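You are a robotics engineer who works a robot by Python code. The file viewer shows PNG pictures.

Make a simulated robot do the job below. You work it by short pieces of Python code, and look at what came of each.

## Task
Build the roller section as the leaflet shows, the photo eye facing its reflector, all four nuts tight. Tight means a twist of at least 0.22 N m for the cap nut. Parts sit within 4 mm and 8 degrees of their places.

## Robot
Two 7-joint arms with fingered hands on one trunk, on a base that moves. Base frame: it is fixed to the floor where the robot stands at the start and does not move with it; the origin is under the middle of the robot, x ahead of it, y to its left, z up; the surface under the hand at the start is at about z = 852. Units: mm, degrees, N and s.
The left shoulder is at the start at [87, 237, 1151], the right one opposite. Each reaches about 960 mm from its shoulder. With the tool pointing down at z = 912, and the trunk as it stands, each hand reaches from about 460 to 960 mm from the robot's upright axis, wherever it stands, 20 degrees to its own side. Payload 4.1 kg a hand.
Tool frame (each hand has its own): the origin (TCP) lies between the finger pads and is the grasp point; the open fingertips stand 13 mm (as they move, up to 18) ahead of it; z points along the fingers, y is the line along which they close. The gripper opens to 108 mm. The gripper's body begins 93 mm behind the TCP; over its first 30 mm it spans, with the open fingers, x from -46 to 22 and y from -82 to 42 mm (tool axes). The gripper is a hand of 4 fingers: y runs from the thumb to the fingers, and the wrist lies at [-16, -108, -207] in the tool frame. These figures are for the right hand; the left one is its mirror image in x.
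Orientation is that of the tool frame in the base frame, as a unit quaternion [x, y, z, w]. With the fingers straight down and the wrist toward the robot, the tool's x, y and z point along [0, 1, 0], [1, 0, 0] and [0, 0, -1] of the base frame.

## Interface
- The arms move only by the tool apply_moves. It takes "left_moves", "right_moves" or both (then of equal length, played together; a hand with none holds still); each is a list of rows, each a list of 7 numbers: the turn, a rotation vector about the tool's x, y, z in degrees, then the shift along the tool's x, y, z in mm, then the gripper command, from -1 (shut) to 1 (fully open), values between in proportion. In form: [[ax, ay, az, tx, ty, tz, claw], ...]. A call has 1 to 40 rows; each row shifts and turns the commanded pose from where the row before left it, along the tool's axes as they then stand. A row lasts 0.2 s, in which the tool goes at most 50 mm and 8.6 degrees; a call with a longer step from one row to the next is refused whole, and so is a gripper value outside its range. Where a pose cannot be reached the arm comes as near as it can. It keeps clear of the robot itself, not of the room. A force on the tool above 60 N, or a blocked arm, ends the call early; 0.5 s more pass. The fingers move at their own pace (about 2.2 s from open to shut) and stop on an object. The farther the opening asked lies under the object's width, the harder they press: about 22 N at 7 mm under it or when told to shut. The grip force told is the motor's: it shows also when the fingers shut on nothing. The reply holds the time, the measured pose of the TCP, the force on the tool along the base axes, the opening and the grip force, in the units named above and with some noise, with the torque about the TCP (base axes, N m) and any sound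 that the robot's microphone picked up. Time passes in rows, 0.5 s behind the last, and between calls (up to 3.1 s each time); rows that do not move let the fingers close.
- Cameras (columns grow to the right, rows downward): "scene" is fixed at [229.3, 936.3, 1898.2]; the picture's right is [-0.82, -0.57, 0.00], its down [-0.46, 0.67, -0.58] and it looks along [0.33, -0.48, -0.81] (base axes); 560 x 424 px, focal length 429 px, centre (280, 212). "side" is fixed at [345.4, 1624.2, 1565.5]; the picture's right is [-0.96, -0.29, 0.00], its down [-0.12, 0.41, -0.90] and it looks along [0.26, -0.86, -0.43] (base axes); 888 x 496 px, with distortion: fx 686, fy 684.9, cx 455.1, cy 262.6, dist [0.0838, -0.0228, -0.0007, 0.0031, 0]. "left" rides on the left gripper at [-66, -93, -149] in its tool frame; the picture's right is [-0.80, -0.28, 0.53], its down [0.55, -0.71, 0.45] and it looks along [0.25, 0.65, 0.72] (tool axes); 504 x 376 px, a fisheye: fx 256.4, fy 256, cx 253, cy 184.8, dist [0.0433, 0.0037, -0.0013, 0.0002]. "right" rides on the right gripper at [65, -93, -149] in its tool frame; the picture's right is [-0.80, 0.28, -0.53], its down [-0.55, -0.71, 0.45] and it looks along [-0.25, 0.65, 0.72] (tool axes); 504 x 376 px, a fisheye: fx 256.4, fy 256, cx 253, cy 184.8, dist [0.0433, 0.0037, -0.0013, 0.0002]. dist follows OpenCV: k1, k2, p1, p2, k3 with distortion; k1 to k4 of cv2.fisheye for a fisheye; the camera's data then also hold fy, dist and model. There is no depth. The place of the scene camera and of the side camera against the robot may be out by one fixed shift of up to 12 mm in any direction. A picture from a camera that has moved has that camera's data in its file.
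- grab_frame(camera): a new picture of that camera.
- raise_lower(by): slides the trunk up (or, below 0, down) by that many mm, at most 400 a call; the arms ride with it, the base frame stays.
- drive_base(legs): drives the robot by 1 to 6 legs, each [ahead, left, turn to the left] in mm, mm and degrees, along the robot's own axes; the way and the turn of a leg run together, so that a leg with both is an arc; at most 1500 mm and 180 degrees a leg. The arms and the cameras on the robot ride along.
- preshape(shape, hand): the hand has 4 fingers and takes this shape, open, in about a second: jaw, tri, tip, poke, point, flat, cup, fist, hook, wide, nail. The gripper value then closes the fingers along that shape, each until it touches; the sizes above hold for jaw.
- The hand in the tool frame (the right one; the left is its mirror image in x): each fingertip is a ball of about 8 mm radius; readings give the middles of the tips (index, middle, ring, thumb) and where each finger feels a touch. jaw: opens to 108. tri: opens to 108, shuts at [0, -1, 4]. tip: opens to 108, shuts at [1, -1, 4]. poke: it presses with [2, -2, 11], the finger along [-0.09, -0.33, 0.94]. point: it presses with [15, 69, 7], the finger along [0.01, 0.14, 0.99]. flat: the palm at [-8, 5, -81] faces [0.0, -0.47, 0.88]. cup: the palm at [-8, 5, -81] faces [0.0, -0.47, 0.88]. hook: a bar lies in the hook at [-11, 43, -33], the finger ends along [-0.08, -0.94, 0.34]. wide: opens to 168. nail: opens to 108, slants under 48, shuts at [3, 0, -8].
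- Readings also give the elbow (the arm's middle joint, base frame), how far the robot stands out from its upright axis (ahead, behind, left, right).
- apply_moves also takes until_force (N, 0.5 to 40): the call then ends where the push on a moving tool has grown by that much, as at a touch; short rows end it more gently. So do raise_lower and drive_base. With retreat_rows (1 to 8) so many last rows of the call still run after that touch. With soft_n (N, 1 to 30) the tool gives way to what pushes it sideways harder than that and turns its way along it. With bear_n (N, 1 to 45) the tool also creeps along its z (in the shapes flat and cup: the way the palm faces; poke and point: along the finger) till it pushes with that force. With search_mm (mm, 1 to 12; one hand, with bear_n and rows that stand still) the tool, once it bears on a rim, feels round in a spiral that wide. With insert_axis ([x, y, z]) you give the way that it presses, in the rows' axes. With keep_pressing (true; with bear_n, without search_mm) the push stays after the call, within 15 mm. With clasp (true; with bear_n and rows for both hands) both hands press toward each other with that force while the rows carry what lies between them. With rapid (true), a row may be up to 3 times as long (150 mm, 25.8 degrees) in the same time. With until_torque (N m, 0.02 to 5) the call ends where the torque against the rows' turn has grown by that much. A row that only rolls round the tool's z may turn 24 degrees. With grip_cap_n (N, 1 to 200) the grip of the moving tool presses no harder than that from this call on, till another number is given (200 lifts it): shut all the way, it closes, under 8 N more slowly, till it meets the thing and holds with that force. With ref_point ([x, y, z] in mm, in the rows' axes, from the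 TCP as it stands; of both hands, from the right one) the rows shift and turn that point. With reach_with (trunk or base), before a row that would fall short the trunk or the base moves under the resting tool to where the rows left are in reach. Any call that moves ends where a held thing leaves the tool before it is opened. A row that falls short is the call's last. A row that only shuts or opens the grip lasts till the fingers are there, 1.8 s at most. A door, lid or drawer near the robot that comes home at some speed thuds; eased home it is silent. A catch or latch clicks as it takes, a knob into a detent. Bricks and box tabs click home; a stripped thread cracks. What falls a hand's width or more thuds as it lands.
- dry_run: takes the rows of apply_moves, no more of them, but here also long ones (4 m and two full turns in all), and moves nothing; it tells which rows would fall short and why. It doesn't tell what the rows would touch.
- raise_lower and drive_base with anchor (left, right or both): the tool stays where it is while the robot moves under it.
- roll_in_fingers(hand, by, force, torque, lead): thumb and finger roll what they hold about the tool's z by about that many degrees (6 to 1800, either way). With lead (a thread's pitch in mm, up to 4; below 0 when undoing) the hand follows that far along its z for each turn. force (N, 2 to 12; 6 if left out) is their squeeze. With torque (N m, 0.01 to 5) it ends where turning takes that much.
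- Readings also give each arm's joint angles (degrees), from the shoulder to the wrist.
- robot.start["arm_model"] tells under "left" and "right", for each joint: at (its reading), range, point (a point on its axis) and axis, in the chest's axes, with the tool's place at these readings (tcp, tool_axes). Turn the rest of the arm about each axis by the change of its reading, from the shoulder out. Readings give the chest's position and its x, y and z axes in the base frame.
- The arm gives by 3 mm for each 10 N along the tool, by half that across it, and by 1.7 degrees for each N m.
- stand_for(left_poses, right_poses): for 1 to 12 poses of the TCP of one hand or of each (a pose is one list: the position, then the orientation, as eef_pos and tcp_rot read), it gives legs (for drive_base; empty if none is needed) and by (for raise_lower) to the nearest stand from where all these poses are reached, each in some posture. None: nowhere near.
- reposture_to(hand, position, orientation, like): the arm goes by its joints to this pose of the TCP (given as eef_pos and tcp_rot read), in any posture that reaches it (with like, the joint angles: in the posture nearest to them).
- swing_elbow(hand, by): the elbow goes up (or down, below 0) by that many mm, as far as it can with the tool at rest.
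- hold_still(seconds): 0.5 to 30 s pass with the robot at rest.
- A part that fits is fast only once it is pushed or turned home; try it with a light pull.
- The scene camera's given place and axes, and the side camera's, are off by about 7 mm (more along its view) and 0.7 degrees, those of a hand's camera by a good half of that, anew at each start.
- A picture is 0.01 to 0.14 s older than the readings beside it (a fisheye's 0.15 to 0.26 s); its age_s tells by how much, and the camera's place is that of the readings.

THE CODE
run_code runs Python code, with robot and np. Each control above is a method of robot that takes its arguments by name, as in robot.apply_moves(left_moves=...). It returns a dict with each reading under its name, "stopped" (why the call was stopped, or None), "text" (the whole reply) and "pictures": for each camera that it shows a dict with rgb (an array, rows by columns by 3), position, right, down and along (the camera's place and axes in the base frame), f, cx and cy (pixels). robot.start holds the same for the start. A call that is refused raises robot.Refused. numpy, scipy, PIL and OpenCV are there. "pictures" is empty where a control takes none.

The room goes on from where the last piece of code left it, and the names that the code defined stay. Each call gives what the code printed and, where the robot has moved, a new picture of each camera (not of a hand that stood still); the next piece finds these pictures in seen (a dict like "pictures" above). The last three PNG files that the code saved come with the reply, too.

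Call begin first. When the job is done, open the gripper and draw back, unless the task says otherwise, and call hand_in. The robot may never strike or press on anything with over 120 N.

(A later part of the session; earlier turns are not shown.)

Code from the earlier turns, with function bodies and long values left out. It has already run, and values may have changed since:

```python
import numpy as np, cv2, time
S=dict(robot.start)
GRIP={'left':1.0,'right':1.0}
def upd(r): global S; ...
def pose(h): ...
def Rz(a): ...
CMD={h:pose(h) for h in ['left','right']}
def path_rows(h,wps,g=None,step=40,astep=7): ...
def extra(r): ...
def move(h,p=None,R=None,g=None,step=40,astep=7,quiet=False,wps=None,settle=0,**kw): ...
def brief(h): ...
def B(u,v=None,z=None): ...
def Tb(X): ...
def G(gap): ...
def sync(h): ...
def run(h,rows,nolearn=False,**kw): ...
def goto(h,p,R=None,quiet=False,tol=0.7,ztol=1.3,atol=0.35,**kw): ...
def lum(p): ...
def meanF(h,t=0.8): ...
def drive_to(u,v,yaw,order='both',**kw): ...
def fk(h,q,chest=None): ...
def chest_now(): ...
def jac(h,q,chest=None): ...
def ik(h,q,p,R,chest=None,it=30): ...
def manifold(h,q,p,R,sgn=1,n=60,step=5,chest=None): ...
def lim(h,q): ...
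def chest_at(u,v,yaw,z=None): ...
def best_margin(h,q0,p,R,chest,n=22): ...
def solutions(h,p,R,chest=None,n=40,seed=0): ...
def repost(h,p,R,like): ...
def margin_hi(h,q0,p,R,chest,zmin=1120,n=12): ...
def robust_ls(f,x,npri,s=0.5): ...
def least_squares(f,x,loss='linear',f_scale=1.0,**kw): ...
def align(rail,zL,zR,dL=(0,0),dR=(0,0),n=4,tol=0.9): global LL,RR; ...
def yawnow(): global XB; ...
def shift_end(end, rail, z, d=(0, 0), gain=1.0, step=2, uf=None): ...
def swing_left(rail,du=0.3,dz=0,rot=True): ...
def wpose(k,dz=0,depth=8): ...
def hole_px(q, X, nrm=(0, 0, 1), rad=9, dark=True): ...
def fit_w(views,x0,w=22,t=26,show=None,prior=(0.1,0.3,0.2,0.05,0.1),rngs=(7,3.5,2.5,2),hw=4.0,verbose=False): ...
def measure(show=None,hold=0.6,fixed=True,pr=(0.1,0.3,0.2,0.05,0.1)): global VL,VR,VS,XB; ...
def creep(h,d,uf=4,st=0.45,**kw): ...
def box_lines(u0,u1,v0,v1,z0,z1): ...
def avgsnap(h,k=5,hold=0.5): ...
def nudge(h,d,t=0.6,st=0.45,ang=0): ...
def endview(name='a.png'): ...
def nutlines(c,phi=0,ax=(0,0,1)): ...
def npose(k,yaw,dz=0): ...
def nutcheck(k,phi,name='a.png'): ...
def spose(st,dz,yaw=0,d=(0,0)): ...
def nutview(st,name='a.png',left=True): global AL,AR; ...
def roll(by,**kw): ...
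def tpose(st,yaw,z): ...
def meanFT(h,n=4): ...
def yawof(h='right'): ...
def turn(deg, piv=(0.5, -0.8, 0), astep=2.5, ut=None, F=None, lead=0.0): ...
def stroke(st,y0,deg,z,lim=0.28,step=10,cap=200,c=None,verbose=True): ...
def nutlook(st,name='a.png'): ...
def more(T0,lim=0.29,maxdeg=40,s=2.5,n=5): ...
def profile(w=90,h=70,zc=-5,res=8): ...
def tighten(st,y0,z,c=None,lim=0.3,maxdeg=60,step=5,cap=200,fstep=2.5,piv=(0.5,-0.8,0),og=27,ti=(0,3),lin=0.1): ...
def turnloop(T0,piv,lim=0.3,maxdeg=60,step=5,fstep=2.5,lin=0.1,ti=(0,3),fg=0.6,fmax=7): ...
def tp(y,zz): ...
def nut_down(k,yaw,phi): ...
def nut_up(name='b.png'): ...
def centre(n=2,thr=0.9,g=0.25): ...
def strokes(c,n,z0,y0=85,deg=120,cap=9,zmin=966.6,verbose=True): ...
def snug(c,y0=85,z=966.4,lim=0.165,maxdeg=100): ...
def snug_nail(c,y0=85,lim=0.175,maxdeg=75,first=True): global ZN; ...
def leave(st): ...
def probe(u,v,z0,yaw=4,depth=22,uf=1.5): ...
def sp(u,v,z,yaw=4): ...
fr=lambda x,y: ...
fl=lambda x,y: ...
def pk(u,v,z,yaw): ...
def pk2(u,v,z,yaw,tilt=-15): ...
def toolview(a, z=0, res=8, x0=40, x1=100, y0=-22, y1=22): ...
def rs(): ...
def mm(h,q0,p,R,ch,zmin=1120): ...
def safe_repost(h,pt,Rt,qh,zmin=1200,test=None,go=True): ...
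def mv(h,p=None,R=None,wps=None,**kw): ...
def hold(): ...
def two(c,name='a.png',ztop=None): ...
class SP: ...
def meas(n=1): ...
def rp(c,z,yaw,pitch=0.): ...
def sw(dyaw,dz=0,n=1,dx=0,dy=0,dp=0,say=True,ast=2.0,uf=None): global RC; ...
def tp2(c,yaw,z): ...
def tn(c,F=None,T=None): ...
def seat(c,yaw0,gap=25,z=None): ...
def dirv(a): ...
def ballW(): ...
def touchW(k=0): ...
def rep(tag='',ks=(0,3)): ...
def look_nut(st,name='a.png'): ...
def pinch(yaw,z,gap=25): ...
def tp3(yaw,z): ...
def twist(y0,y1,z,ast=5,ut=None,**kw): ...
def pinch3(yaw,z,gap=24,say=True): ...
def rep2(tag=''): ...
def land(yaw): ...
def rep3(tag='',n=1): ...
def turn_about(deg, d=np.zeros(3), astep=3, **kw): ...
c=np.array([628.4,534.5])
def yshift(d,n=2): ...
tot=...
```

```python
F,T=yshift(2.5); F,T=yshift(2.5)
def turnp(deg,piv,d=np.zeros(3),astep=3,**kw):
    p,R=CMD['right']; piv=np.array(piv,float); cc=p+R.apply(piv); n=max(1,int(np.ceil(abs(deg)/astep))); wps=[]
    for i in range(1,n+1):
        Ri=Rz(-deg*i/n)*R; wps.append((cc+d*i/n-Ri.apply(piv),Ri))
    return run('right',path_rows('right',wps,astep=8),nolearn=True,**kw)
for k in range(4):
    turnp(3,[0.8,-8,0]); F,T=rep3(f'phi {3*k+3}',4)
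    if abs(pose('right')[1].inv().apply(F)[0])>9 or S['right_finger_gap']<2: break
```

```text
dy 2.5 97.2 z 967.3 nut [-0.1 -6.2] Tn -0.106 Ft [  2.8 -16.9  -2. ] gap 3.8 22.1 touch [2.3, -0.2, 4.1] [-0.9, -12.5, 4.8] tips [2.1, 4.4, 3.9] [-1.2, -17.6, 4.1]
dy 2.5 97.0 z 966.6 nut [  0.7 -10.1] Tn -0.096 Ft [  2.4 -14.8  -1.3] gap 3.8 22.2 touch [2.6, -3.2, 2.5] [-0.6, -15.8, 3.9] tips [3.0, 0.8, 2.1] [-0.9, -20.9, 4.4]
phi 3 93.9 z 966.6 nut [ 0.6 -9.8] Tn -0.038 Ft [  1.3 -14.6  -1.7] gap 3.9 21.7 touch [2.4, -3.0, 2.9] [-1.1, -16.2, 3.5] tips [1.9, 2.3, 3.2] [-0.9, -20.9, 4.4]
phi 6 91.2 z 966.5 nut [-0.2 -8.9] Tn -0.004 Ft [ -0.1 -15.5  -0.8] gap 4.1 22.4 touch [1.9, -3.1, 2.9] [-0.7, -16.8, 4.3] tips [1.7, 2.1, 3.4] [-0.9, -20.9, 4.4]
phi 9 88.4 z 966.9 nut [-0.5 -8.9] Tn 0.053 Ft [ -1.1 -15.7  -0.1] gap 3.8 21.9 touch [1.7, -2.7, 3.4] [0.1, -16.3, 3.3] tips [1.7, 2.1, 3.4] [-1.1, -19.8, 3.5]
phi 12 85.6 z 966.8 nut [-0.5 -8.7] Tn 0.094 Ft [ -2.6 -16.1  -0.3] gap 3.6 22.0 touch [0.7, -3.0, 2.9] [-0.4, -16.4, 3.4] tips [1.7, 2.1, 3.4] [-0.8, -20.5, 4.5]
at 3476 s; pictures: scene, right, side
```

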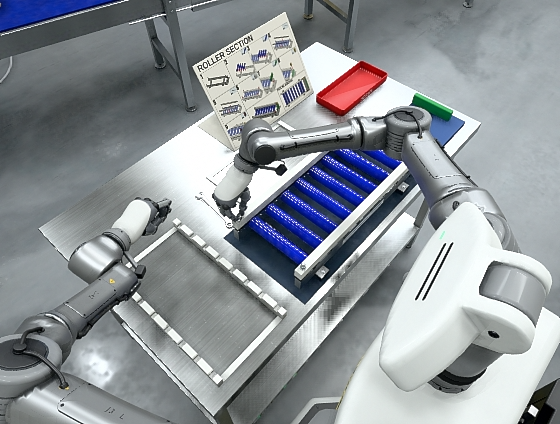

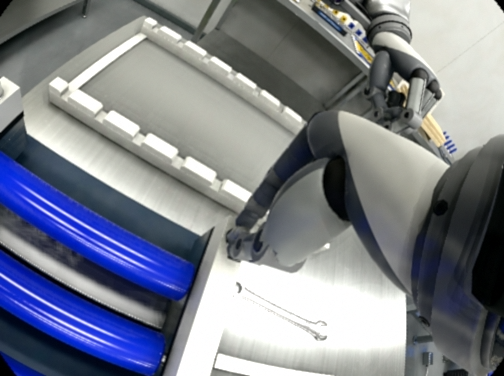

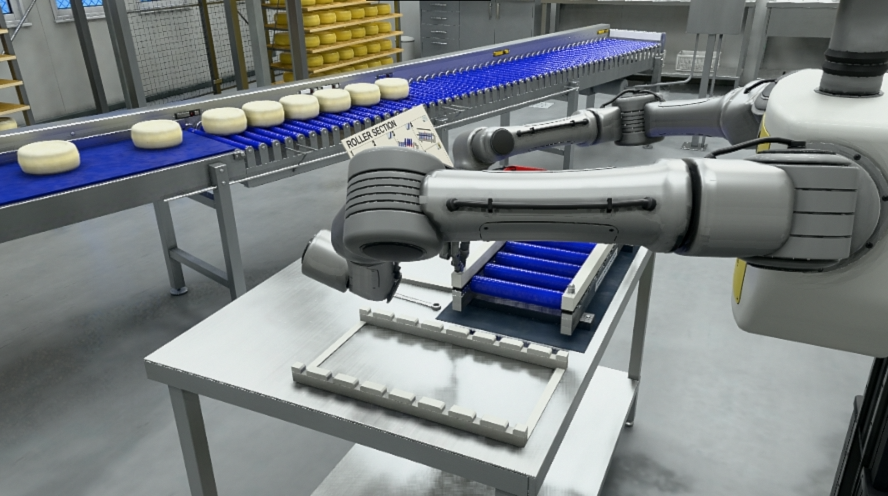

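```python
for k in range(5):
    turnp(3,[0.8,-9.5,0]); F,T=rep3(f'phi {3*k+15}',4)
    if abs(pose('right')[1].inv().apply(F)[0])>11 or S['right_finger_gap']<2: break
```

```text
phi 15 82.5 z 966.8 nut [ 0.1 -8.6] Tn 0.11 Ft [ -3.8 -15.2  -0.8] gap 3.9 22.0 touch [1.2, -1.4, 2.5] [-0.5, -16.1, 3.6] tips [1.7, 2.1, 3.4] [-0.8, -20.5, 4.5]
phi 18 79.5 z 966.8 nut [ 1.7 -8.2] Tn 0.106 Ft [ -4.7 -15.5  -0.3] gap 3.9 21.4 touch [0.6, -1.8, 3.0] [-0.5, -16.1, 3.9] tips [1.7, 2.1, 3.4] [-1.3, -20.5, 3.7]
phi 21 76.8 z 966.8 nut [ 1.8 -8.4] Tn 0.142 Ft [ -6.  -15.1  -0. ] gap 3.9 21.9 touch [1.4, -2.1, 2.7] [0.7, -16.0, 4.2] tips [3.8, 2.0, 2.8] [-1.3, -20.5, 3.7]
phi 24 73.7 z 968.1 nut [ 1.  -7.6] Tn 0.182 Ft [ -8.3 -13.7  -0.9] gap 3.8 21.9 touch [1.0, -2.0, 3.5] [1.7, -15.1, 4.6] tips [3.8, 2.0, 2.8] [-1.3, -20.5, 3.7]
phi 27 70.5 z 967.5 nut [ 1.3 -9.9] Tn 0.094 Ft [-10.1 -13.3  -0.7] gap 3.8 21.9 touch [2.2, -1.6, 3.4] [1.0, -15.8, 4.1] tips [1.9, 2.4, 2.8] [-1.2, -20.3, 4.0]
at 3490 s; pictures: scene, right, side
```

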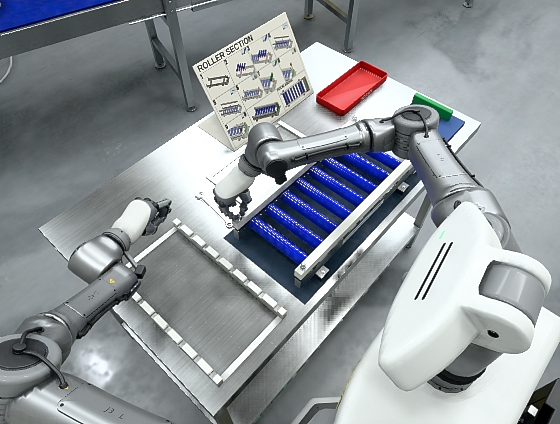

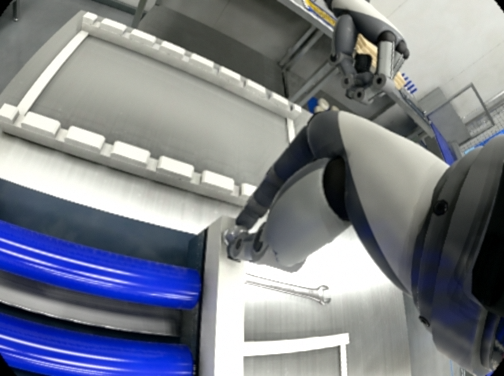

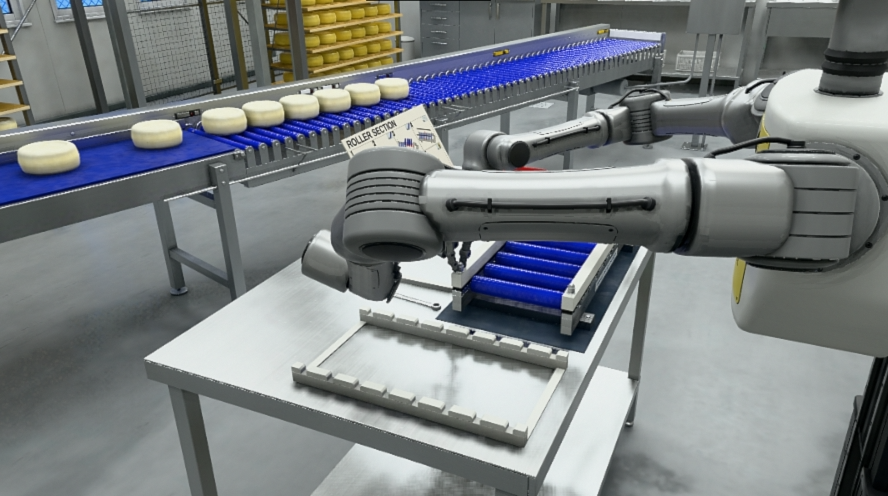

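```python
turnp(-27,[0.8,-9,0],astep=5)
run('right',[[0,0,0,0,-17.5/6,0,-1.]]*6,nolearn=True); rep3('back',2)
sync('right')
pinch3(97.5,963.7); rep3('start',3)
for k in range(6):
    F,T=yshift(-2.5)
    if np.linalg.norm(F)>24: break
```

```text
back 97.1 z 970.0 nut [0.3 1.2] Tn 0.018 Ft [-0.5  2.8 -2.7] gap 4.0 22.1 touch [1.4, 7.3, 5.0] [0.3, -5.4, 4.5] tips [1.2, 10.9, 4.4] [0.5, -11.6, 1.9]
shut 97.4 z 965.6 Tn -0.008 Ft [ 1.2  1.3 -0.1] 14.0 22.0 touch [[3.1, 17.2, 13.0], [0.0, -7.6, 3.4]] tips [[0.2, 15.7, 5.8], [-0.4, -12.9, 4.3]]
start 97.4 z 965.6 nut [-0.5 -0.3] Tn 0.013 Ft [2.2 1.1 0.6] gap 12.1 22.1 touch [3.0, 17.0, 12.6] [-0.3, -7.0, 3.2] tips [0.2, 15.7, 5.8] [0.2, -12.7, 1.8]
dy -2.5 97.1 z 965.5 nut [-0.2 -0.4] Tn -0.086 Ft [-1.5  0.8  0.1] gap 12.1 22.5 touch [3.2, 16.9, 12.7] [0.1, -7.6, 3.3] tips [0.5, 14.3, 4.4] [0.2, -12.7, 1.8]
dy -2.5 97.4 z 966.0 nut [-0.4  0.2] Tn -0.034 Ft [-1.1  2.9 -0.3] gap 11.9 23.1 touch [2.3, 18.0, 13.2] [-0.5, -6.2, 2.6] tips [-0.7, 16.2, 5.6] [-0.5, -12.0, 2.4]
dy -2.5 97.4 z 965.2 nut [-1.3  0.4] Tn 0.017 Ft [-0.8  5.3  0.2] gap 11.1 21.8 touch [2.1, 17.7, 14.0] [0.0, -6.0, 2.2] tips [-0.7, 16.2, 5.6] [1.3, -11.7, 1.3]
dy -2.5 97.5 z 966.1 nut [-1.  3.] Tn 0.024 Ft [ 0.1  8.5 -0.1] gap 10.5 21.9 touch [2.2, 19.6, 14.2] [0.5, -4.4, 1.2] tips [-0.3, 18.0, 5.0] [1.5, -9.9, 1.8]
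dy -2.5 97.5 z 965.1 nut [-2.6  3.2] Tn 0.007 Ft [-0.1 10.5  0.9] gap 10.5 22.4 touch [1.9, 20.7, 14.5] [0.8, -3.8, 2.8] tips [-0.1, 18.1, 5.6] [1.1, -9.5, 2.7]
dy -2.5 97.5 z 966.2 nut [-1.3  5.4] Tn 0.002 Ft [-0.3 10.9  0.4] gap 10.8 21.8 touch [1.2, 22.9, 13.7] [0.8, -0.5, 0.7] tips [1.0, 20.4, 6.7] [1.0, -7.5, 0.9]
at 3521 s; pictures: scene, right, left, side
```

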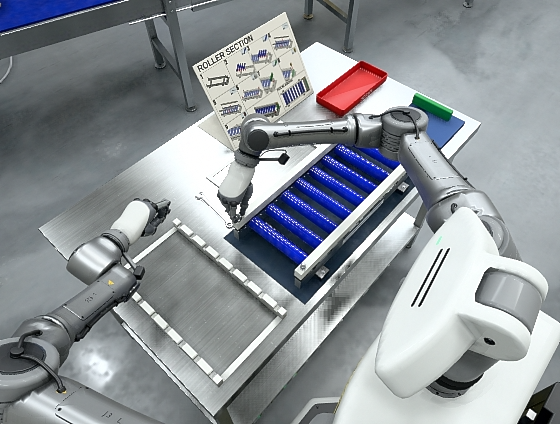

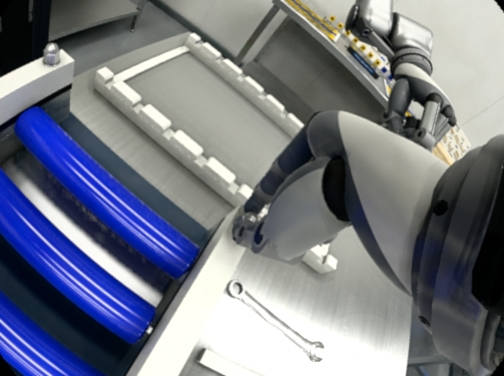

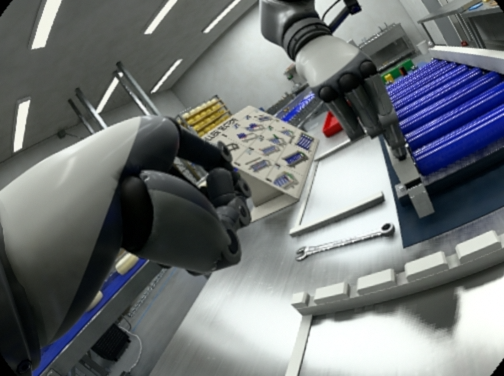

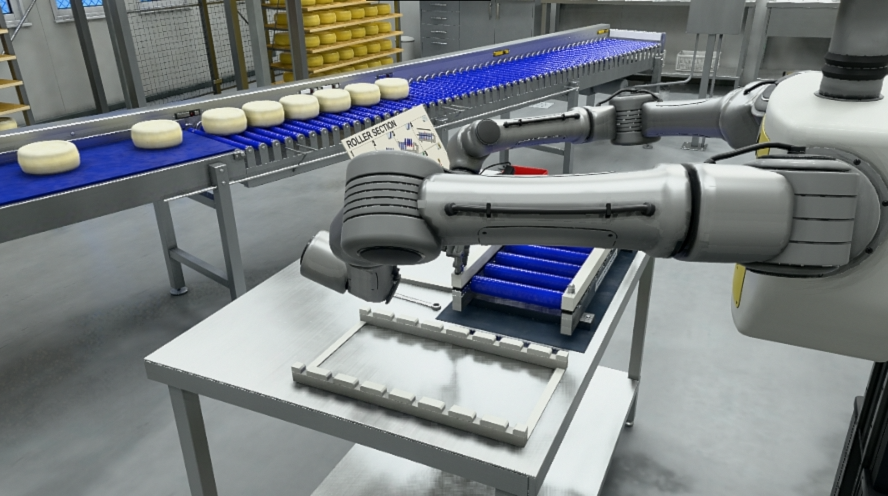

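```python
run('right',[[0,0,0,0,15/6,0,-1.]]*6,nolearn=True); rep3('back',1)
run('right',[[0,0,0,0,0,0,float(G(27))]]*2); sync('right')
p,R=CMD['right']; move('right',np.r_[p[:2],995],R,step=6)
def tipsavg(h='right',n=6):
    a=[]
    for i in range(n):
        upd(robot.hold_still(seconds=0.5)); a.append(S[h+'_fingertips'])
    return np.mean(a,0).round(1)
for shp in ['tri','jaw']:
    upd(robot.preshape(shape=shp,hand='right')); GRIP['right']=1
    for g in [24,14,6]:
        run('right',[[0,0,0,0,0,0,G(g)]]*2); print(shp,g,S['right_finger_gap'],tipsavg(n=2).tolist())
```

```text
back 97.0 z 966.4 nut [-0.7 -0.6] Tn -0.111 Ft [ 0.1 -7.1 -1.2] gap 11.6 22.3 touch [2.4, 16.8, 13.9] [0.2, -7.1, 0.9] tips [0.5, 15.0, 4.5] [-0.1, -13.5, 2.1]
right t=3529.6 pos=[695.2 450.1 993.5] eul=[-0.11 -0.23 89.89] F=[-0.6, 0.8, 1.1] T=[0.0, 0.03, 0.0] gap=27.7 gf=0.2 elb=[ 399.  182. 1227.] stop=None 
tri 24 25.5 [[8.8, 20.0, 4.0], [-10.1, 20.9, 3.7], [-27.0, -7.3, -59.0], [-1.4, -20.8, 3.6]]
tri 14 12.9 [[9.7, 14.8, 3.7], [-9.6, 15.2, 4.0], [-26.1, -7.7, -59.8], [0.2, -14.9, 3.3]]
tri 6 5.0 [[9.0, 9.7, 4.4], [-9.4, 9.9, 3.4], [-26.9, -8.6, -60.0], [0.2, -12.2, 3.5]]
jaw 24 24.7 [[7.9, 20.1, 4.1], [-10.1, 19.4, 5.4], [-27.9, 20.2, 0.3], [-1.2, -20.4, 3.5]]
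jaw 14 13.1 [[8.4, 13.1, 4.3], [-10.3, 14.3, 5.3], [-27.8, 15.1, 0.4], [0.6, -16.3, 3.8]]
jaw 6 4.7 [[8.5, 11.2, 5.1], [-11.0, 11.3, 4.0], [-27.6, 10.6, -0.2], [0.2, -12.0, 2.9]]
at 3547 s; pictures: scene, right, side
```

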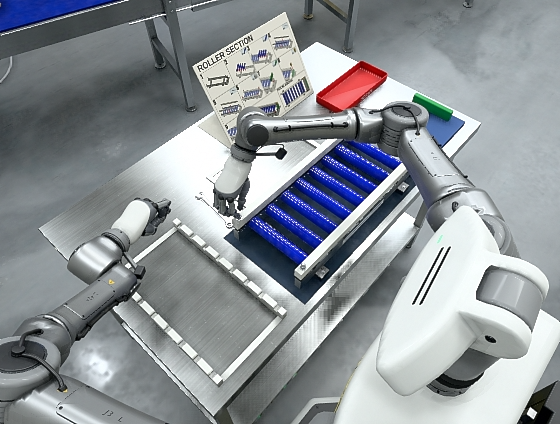

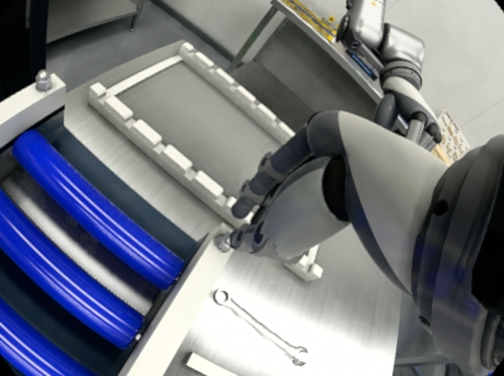

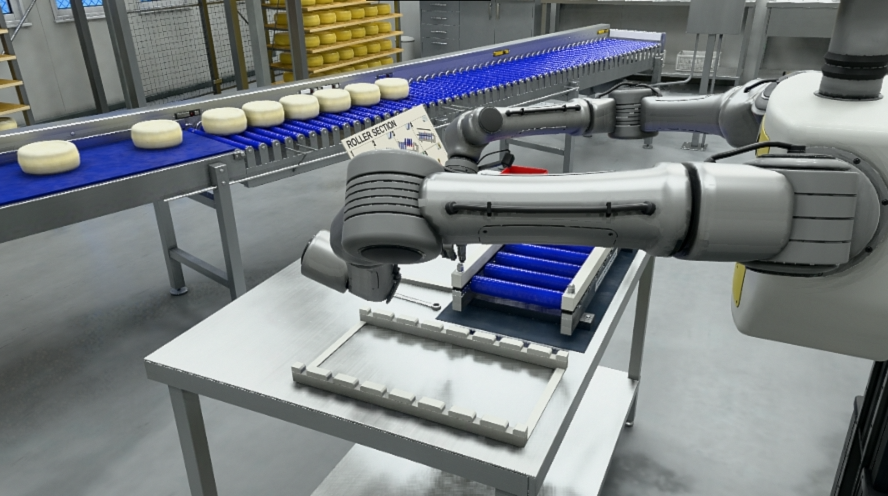

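```python
upd(robot.preshape(shape='tri',hand='right')); GRIP['right']=1
PV3=np.array([4.7,-0.8,3.6])
run('right',[[0,0,0,0,0,0,G(22)]]*2)
def rep4(tag='',n=2):
    F,T=meanFT('right',n); p,R=pose('right'); t=S['right_fingertips']; tc=S['right_touch']
    nt=(R.inv().apply(B(*c,962)-p)-PV3)[:2]
    print(tag,round(yawof(),1),'z',p[2],'nut',nt.round(1),'Tn',round(tn(c,F,T),3),'Ft',R.inv().apply(F).round(1),'gap',S['right_finger_gap'],S['right_grip_force'],'touch',tc[0],tc[1],tc[3],'tips',t[0],t[1],t[3])
    return F,T
pinch3(75,963.8,gap=22,say=False); rep4('shut',3)
```

```text
shut 75.1 z 968.3 nut [0.1 2.2] Tn -0.028 Ft [-0.6 -4.1 -0.9] gap 2.5 21.8 touch [7.9, 6.6, 4.7] None [1.9, -4.6, 2.7] tips [10.0, 10.8, 4.8] [-10.2, -2.9, -0.5] [0.9, -9.6, 3.1]
at 3557 s; pictures: scene, right, side
```

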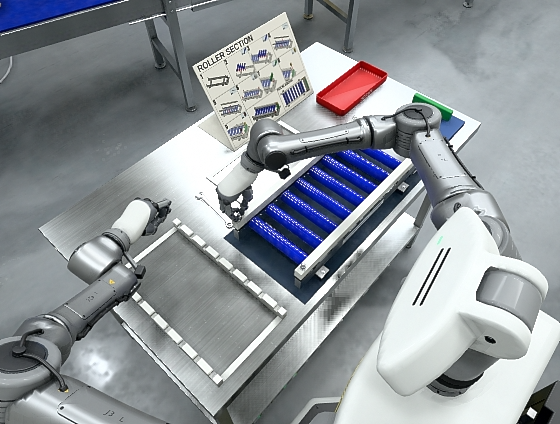

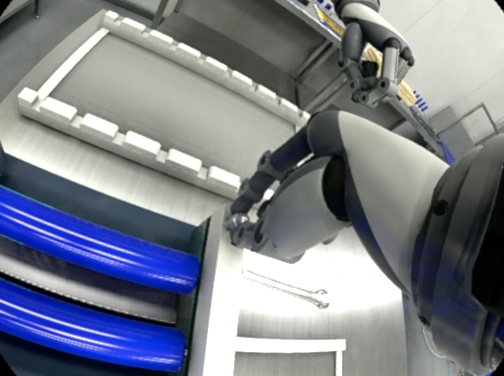

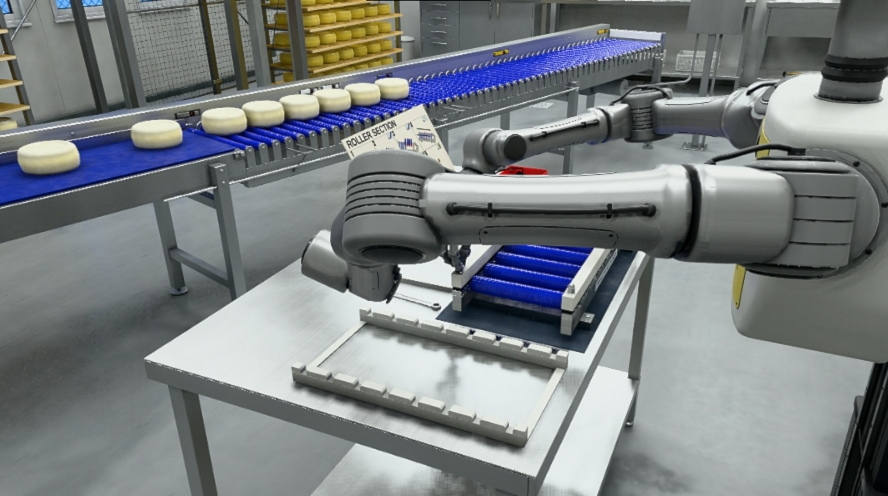

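```python
run('right',[[0,0,0,0,-1,0,-1.]]*3,nolearn=True); rep4('bal',2)
for k in range(6):
    turnp(3,[4.9,2.2,0]); F,T=rep4(f'phi {3*k+3}',4)
    if abs(pose('right')[1].inv().apply(F)[0])>7 or S['right_touch'][0] is None or S['right_touch'][3] is None: break
```

```text
bal 74.9 z 967.7 nut [0.8 4.3] Tn -0.061 Ft [-1.6 -0.2 -0.3] gap 0.0 21.5 touch [11.6, 6.6, 4.7] None [2.4, -4.0, 3.2] tips [13.3, 12.4, 5.5] [-9.6, -2.4, -0.6] [0.4, -7.5, 2.7]
phi 3 72.2 z 968.3 nut [-1.5 -0.3] Tn -0.0 Ft [ 1.8  4.  -1.9] gap 0.0 21.6 touch [11.6, 6.6, 4.7] None [2.4, -4.0, 3.2] tips [13.4, 9.1, 5.5] [-10.8, -8.9, -3.0] [5.2, 11.3, -5.2]
phi 6 69.1 z 968.5 nut [-1.5 -0.2] Tn 0.011 Ft [ 2.5  3.5 -1.4] gap 0.0 21.8 touch [11.6, 6.6, 4.7] None [2.4, -4.0, 3.2] tips [13.4, 9.1, 5.5] [-10.8, -8.9, -3.0] [5.2, 11.3, -5.2]
phi 9 66.5 z 968.4 nut [-1.6 -0.4] Tn 0.0 Ft [ 1.2  2.9 -1.5] gap 0.0 21.9 touch [11.6, 6.6, 4.7] None [2.4, -4.0, 3.2] tips [13.4, 9.1, 5.5] [-10.8, -8.9, -3.0] [5.3, 12.2, -4.5]
phi 12 63.3 z 967.9 nut [-0.8 -0.1] Tn -0.02 Ft [ 2.5  3.3 -1.5] gap 0.0 22.0 touch [11.6, 6.6, 4.7] None [2.4, -4.0, 3.2] tips [13.4, 9.1, 5.5] [-10.8, -8.9, -3.0] [5.3, 12.2, -4.5]
phi 15 60.1 z 968.2 nut [-0.5 -0.1] Tn 0.008 Ft [ 2.1  3.2 -1.2] gap 0.0 22.4 touch [11.6, 6.6, 4.7] None [2.4, -4.0, 3.2] tips [13.4, 9.1, 5.5] [-10.8, -8.9, -3.0] [5.3, 12.2, -4.5]
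phi 18 57.0 z 968.1 nut [-0.8 -0. ] Tn -0.002 Ft [ 1.6  3.  -1.3] gap 0.0 22.1 touch [11.6, 6.6, 4.7] None [2.4, -4.0, 3.2] tips [13.4, 9.1, 5.5] [-10.8, -8.9, -3.0] [5.3, 12.2, -4.5]
at 3576 s; pictures: scene, right, side
```

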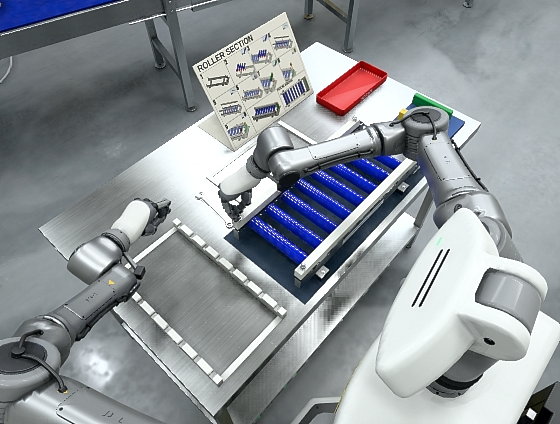

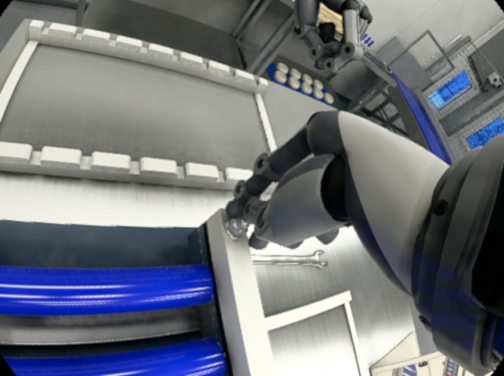

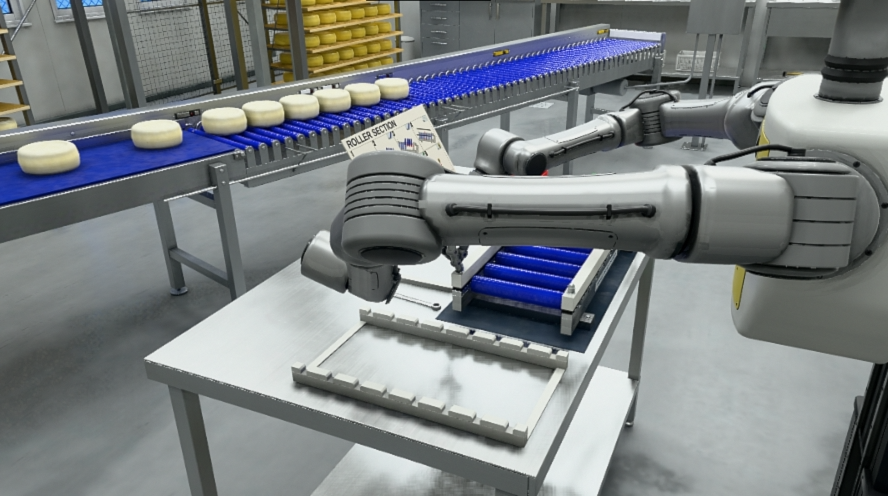

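```python
run('right',[[0,0,0,0,0,0,float(G(27))]]*2); sync('right')
p,R=CMD['right']; move('right',np.r_[p[:2],992],R,step=6,quiet=True)
upd(robot.preshape(shape='tip',hand='right')); GRIP['right']=1
PV3=np.array([0.8,-1.,3.3])
run('right',[[0,0,0,0,0,0,G(24)]]*2)
mv('right',*tp3(80,985),quiet=True)
F0,T0=meanFT('right',10); print('zero',F0,T0)
pinch3(97.5,964.0,say=False); rep4('shut',3)
def scan(phis,n=2,cur=0,fx=5.5):
    out=[]
    for ph in phis:
        turnp(ph-cur,PV3*[1,1,0],astep=3); cur=ph
        F,T=meanFT('right',n); R=pose('right')[1]; Ft=R.inv().apply(F-F0); t=S['right_fingertips']
        out.append((ph,tn(c,F-F0,T-T0),Ft[0],Ft[1],S['right_finger_gap']))
        print(f'  phi {ph} Tn {out[-1][1]:.3f} Fx {Ft[0]:.1f} Fy {Ft[1]:.1f} Fz {Ft[2]:.1f} gap {S["right_finger_gap"]} tipx {t[0][0]} {t[3][0]} touch',S['right_touch'][0],S['right_touch'][3])
        if abs(Ft[0])>fx: break
    return out,cur
o,cur=scan([6,10,12,14,16,18,20,22],3)
```

```text
zero [0.6  2.53 0.56] [ 0.02 -0.01  0.  ]
right t=3590.8 pos=[691.6 436.3 978.1] eul=[ 0.34  0.46 89.43] F=[0.2, 0.4, 0.2] T=[0.02, -0.04, 0.0] gap=22.5 gf=0.1 elb=[ 395.  178. 1217.] stop=stopped in row 2 (right hand): the force on the tool changed by as much as was asked; the commanded pose now lies on the row's line, as far along as the tool got stopped in row 2 (right hand): the force on the tool changed by as much as was asked; the commanded pose now lies on the row's line, as far along as the tool got
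shut 97.7 z 965.9 nut [-9.9  0.6] Tn 0.044 Ft [ 7.9 -0.8 -0.1] gap 5.6 21.8 touch None None [-1.2, -0.1, 1.7] tips [3.1, 2.8, 2.3] [-8.7, -2.6, -61.8] [1.0, -2.9, 0.1]
  phi 6 Tn 0.024 Fx 28.1 Fy -7.4 Fz 0.1 gap 4.7 tipx 3.4 1.6 touch None [0.5, -1.7, 1.1]
at 3602 s; pictures: scene, right, side
```

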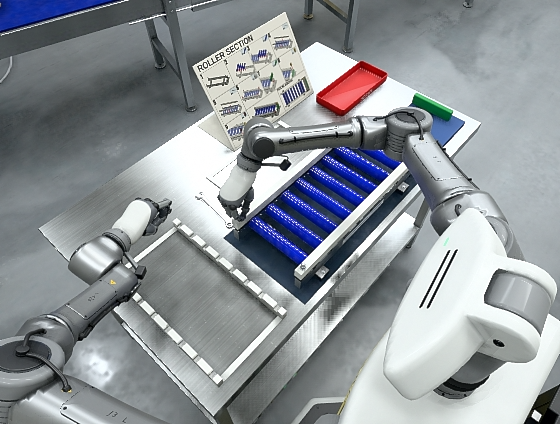

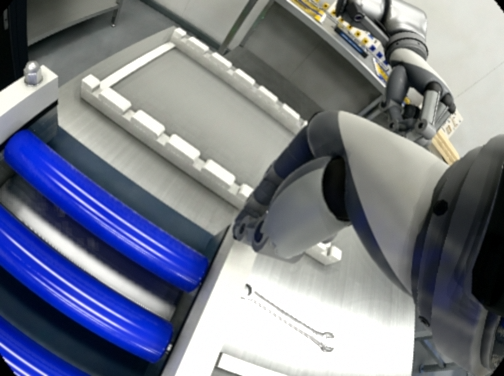

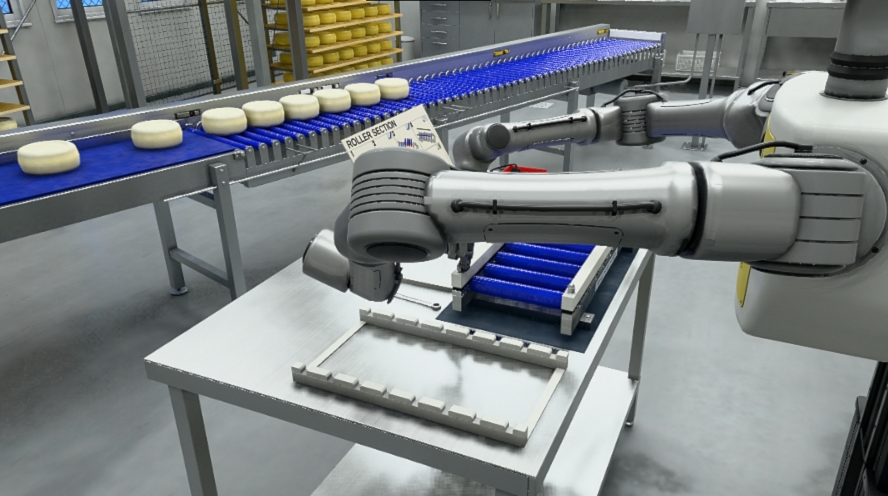

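```python
print(CMD['right'][0],pose('right')[0],Tb(CMD['right'][0]),Tb(pose('right')[0]))
print(S['text'][:1500])
p,R=pose('right'); pc,Rc=CMD['right']
r=move('right',p+R.apply([3,0,0]),Rc,step=4); sync('right')
p,R=CMD['right']; r=move('right',np.r_[p[:2],995],R,step=6)
print(S['text'][:2500])
```

```text
[695.3  446.37 966.74] [685.  447.2 965. ] [629.22 535.5  966.74] [618.9  534.95 965.  ]
time: 3601.9
left_eef_pos: [815.9, 588.0, 1017.4]
left_tcp_rot: [0.948, 0.101, 0.033, 0.3]
left_wrist_force: [0.1, 0.5, 0.3]
left_mean force: [-0.33, 0.21, 0.13]
left_ft_torque: [-0.02, 0.02, -0.02]
left_finger_gap: 0.1
left_grip_force: 0.0
left_shape: fist
left_fingertips: [[-8.2, 8.7, -20.4], [10.1, -7.3, -62.8], [27.2, -11.0, -68.3], [-10.6, 25.7, -38.8]]
left_joint angles: [85.8, 40.9, -112.7, 85.3, 67.6, 24.3, 23.9]
left_elbow: [589.1, 1011.9, 1307.3]
right_eef_pos: [685.0, 447.2, 965.0]
right_tcp_rot: [0.052, 0.999, -0.001, -0.009]
right_wrist_force: [-28.0, -2.1, 1.1]
right_mean force: [-27.87, -1.44, 0.81]
right_ft_torque: [-0.03, -0.02, -0.08]
right_finger_gap: 4.7
right_grip_force: 21.2
right_shape: tip
right_fingertips: [[3.4, 0.5, 0.9], [-8.3, -2.5, -62.4], [-26.6, -4.4, -70.5], [1.6, -5.4, 1.5]]
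right_touch: [-, -, -, [0.5, -1.7, 1.1]]
right_joint angles: [57.8, 55.0, -57.9, 97.2, 104.0, -63.5, -47.2]
right_elbow: [391.5, 177.7, 1211.1]
trunk travel left (down, up): [-791.0, 149.0]
robot x, y, heading: [92.1, 710.5, -7.6]
stands out: [771.0, 289.0, 449.0, 565.0]
chest position: [93.4, 705.7, 1285.6]
chest axes: [[0.9912, -0.1324, -0.0007], [0.1324, 0.9912, 0.0014], [0.0005, -0.0015, 1.0]]
right t=3603.2 pos=[681.6 447.8 964.5] eul=[ 0.34  0.02 84.16] F=[-1.7, -0.6, -0.5] T=[-0.01, 0.05, -0.02] gap=0.9 gf=14.4 elb=[ 386.  172. 1214.] stop=None 
right t=3603.9 pos=[681.4 447.6 964.5] eul=[ 0.34  0.02 84.16] F=[-0.8, -0.8, 0.7] T=[0.01, -0.01, -0.06] gap=0.2 gf=18.9 elb=[ 385.  174. 1211.] stop=stopped in row 1 (right hand): the held thing left the tool; the commanded pose is now the measured one stopped in row 1 (right hand): the held thing left the tool; the commanded pose is now the measured one
time: 3603.9
left_eef_pos: [816.6, 588.3, 1016.3]
left_tcp_rot: [0.948, 0.101, 0.032, 0.3]
left_wrist_force: [0.2, -0.1, -0.3]
left_ft_torque: [0.0, 0.02, -0.02]
left_finger_gap: 0.1
left_grip_force: 0.0
left_shape: fist
left_fingertips: [[-8.2, 8.7, -20.4], [10.1, -7.3, -62.8], [27.2, -11.0, -68.3], [-10.6, 25.7, -38.8]]
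left_joint angles: [85.7, 41.3, -112.2, 86.1, 67.9, 23.8, 23.2]
left_elbow: [591.2, 1014.8, 1303.6]
right_eef_pos: [681.4, 447.6, 964.5]
right_tcp_rot: [0.051, 0.999, 0.0, -0.003]
right_wrist_force: [-0.8, -0.8, 0.7]
right_ft_torque: [0.01, -0.01, -0.06]
right_finger_gap: 0.2
right_grip_force: 18.9
right_shape: tip
right_fingertips: [[3.5, 1.6, 2.7], [-8.8, -4.5, -60.1], [-27.6, -6.2, -68.8], [0.9, -5.6, 2.0]]
right_joint angles: [57.0, 56.2, -57.7, 100.0, 102.8, -62.2, -46.0]
right_elbow: [385.4, 173.5, 1211.3]
right joints allow a turn about the tool's z of: [180.0, -150.0]
trunk travel left (down, up): [-794.0, 146.0]
robot x, y, heading: [92.1, 710.5, -7.6]
stands out: [773.0, 289.0, 452.0, 570.0]
chest position: [98.5, 706.3, 1285.5]
chest axes: [[0.9912, -0.1323, -0.0047], [0.1323, 0.9912, 0.0006], [0.0046, -0.0013, 1.0]]
stopped in row 1 (right hand): the held thing left the tool; the commanded pose is now the measured one
at 3604 s; pictures: scene, right, side
```

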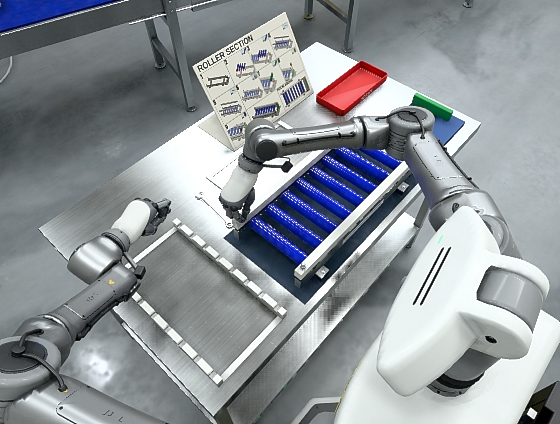

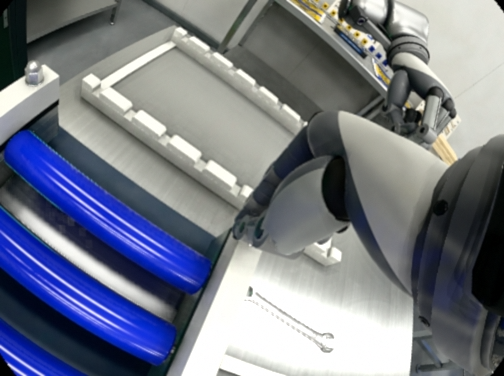

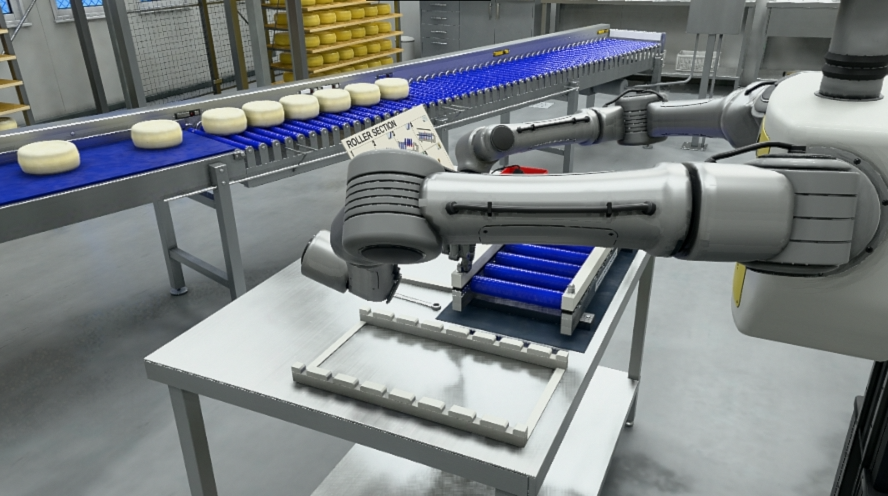

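```python
sync('right')
p,R=CMD['right']; r=move('right',np.r_[p[:2],995],R,step=6)
run('right',[[0,0,0,0,0,0,G(24)]]*2); print(brief('right'))
ims=look_nut('FL','a.png'); print(brief('right'))
```

```text
right t=3605.6 pos=[680.7 448.4 994.8] eul=[ 0.34  0.02 84.04] F=[0.6, 0.4, 0.0] T=[-0.03, 0.0, 0.01] gap=0.1 gf=22.1 elb=[ 385.  170. 1226.] stop=None 
right t=3606.8 pos=[680.5 448.5 994.8] eul=[ 0.46  0.02 84.16] F=[0.6, 0.5, 0.1] T=[0.02, -0.04, 0.0] gap=25.3 gf=0.1 elb=[ 385.  170. 1226.] stop=None
right t=3611.0 pos=[717.1 416.9 992.9] eul=[-0.07  0.09 12.34] F=[-0.8, -0.3, 0.0] T=[0.0, 0.02, 0.01] gap=27.5 gf=0.0 elb=[ 350.  156. 1182.] stop=None
at 3611 s; pictures: scene, right, side, a.png
```

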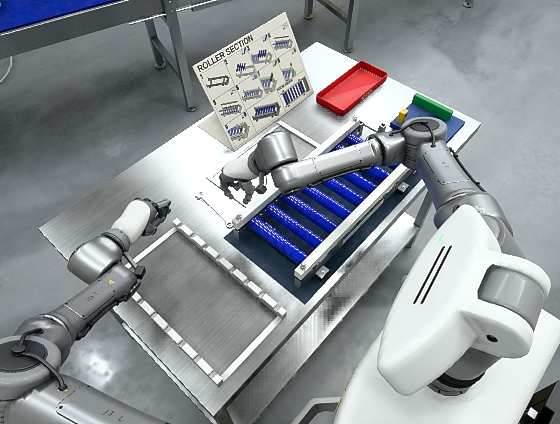

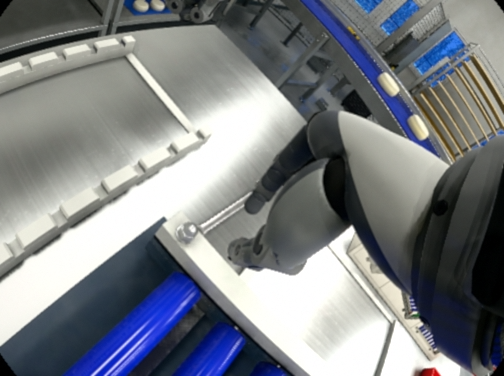

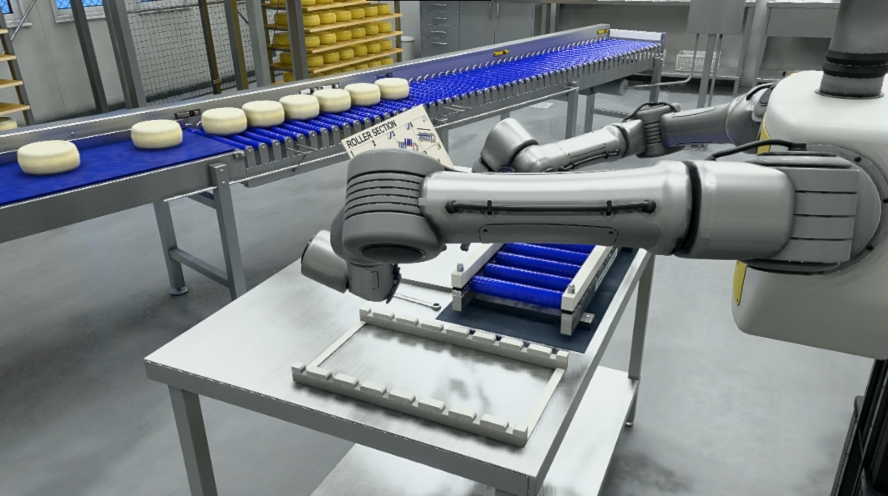

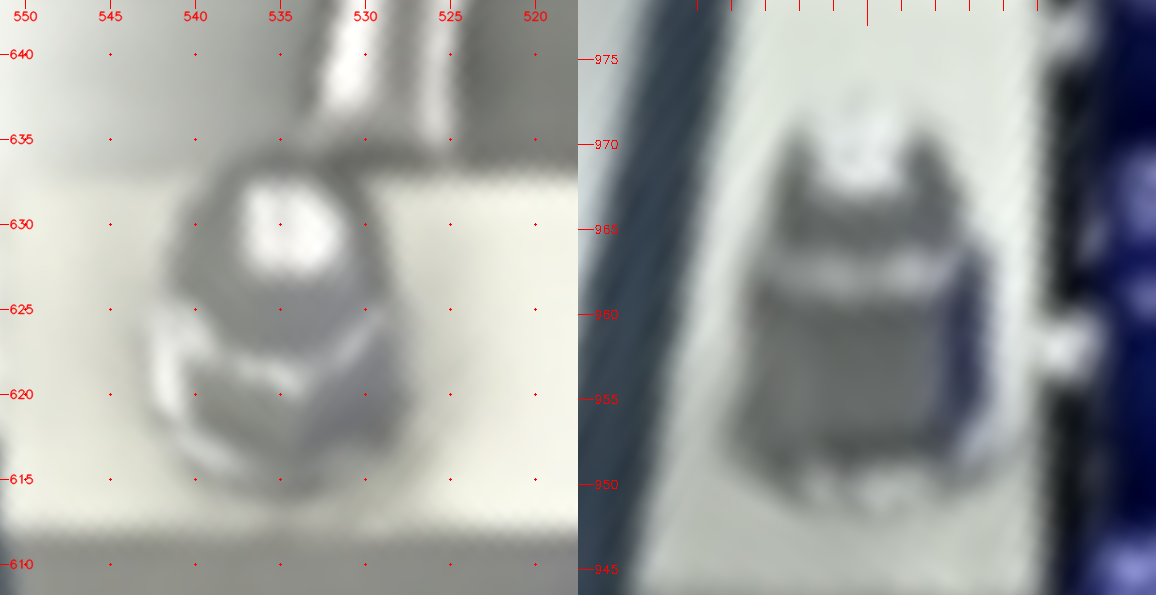

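```python
def lift(z=992,gap=26):
    for i in range(3):
        r=run('right',[[0,0,0,0,0,0,G(gap)]]*2)
        if not r['stopped']: break
    sync('right')
    for i in range(3):
        p,R=CMD['right']; r=move('right',np.r_[p[:2],z],R,step=6,quiet=True)
        if not r['stopped']: break
mv('right',*tp3(60,992),step=15,quiet=True)
goto('right',*tp3(90,985))
F0,T0=meanFT('right',10); print('zero',F0,T0)
pinch3(97.5,964.0,say=False); rep4('shut',3)
if abs(S['right_finger_gap']-4.4)<1.2 and np.linalg.norm(S['right_wrist_force'])<5:
    o,cur=scan([6,10,12,14,16,18,20,22],3)
```

```text
goto right True T [628.71 535.57 988.1 ] err [ 0.48 -0.13  0.2 ] [0.  0.  0.1] elb [ 391.  172. 1228.] gap 27.5 tries 2
zero [0.1  0.13 0.07] [-0. -0. -0.]
shut 97.4 z 965.9 nut [0.7 0.7] Tn -0.014 Ft [-1.   1.8 -0.1] gap 7.1 21.6 touch [1.0, 5.8, 3.5] None [-0.2, -6.6, 2.4] tips [1.4, 9.8, 4.1] [-9.0, -1.8, -63.4] [-1.1, -12.3, 2.4]
at 3628 s; pictures: scene, right, side
```

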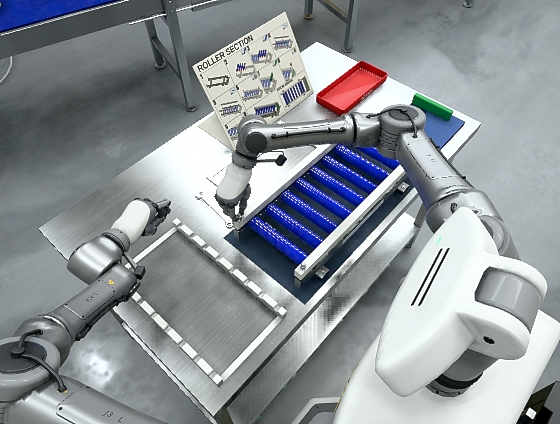

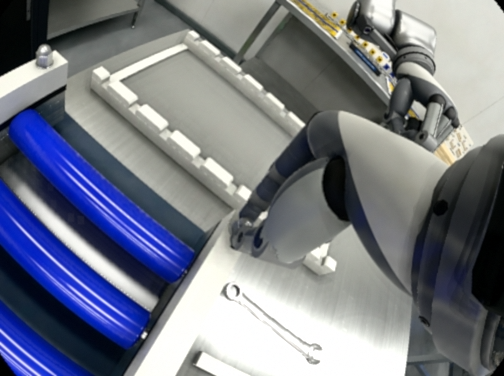

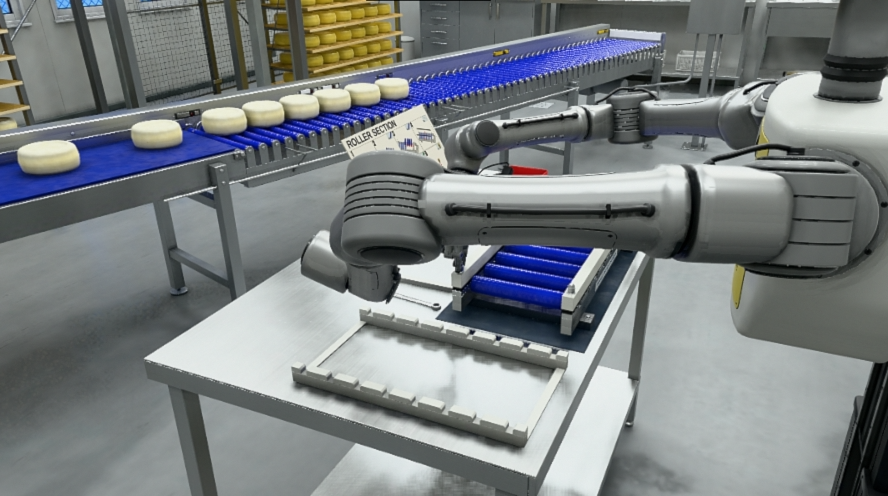

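```python
o,cur=scan([6,10,12,14,16,18,20,22],3)
```

```text
phi 6 Tn 0.068 Fx -0.5 Fy 1.7 Fz -0.1 gap 7.2 tipx 2.6 -1.1 touch [0.9, 5.7, 3.7] [0.1, -7.3, 1.5]
  phi 10 Tn 0.105 Fx -0.7 Fy 2.1 Fz 0.1 gap 7.0 tipx 2.1 0.4 touch [1.1, 5.2, 4.5] [0.8, -8.0, 2.0]
  phi 12 Tn 0.127 Fx -0.9 Fy 1.4 Fz -0.4 gap 6.6 tipx 2.7 0.4 touch [1.1, 5.1, 3.3] [1.3, -7.7, 2.1]
  phi 14 Tn 0.152 Fx -0.2 Fy 1.9 Fz 0.0 gap 6.6 tipx 2.2 0.4 touch [1.4, 6.0, 4.8] [1.9, -7.8, 1.2]
  phi 16 Tn 0.168 Fx -0.3 Fy 1.6 Fz 0.0 gap 6.4 tipx 2.2 0.2 touch [0.8, 5.3, 5.6] [2.0, -8.0, 3.5]
  phi 18 Tn 0.181 Fx -0.6 Fy 1.5 Fz 0.1 gap 6.4 tipx 2.2 0.2 touch [0.8, 5.5, 5.0] [1.4, -8.4, 3.0]
  phi 20 Tn 0.217 Fx 0.2 Fy 1.6 Fz -0.2 gap 6.5 tipx 0.7 0.2 touch [0.1, 6.4, 4.0] [1.9, -8.7, 2.6]
  phi 22 Tn 0.231 Fx 0.3 Fy 1.7 Fz -0.0 gap 6.3 tipx 0.6 -0.2 touch [0.0, 5.4, 5.2] [2.7, -8.4, 1.6]
at 3645 s; pictures: scene, right, side
```

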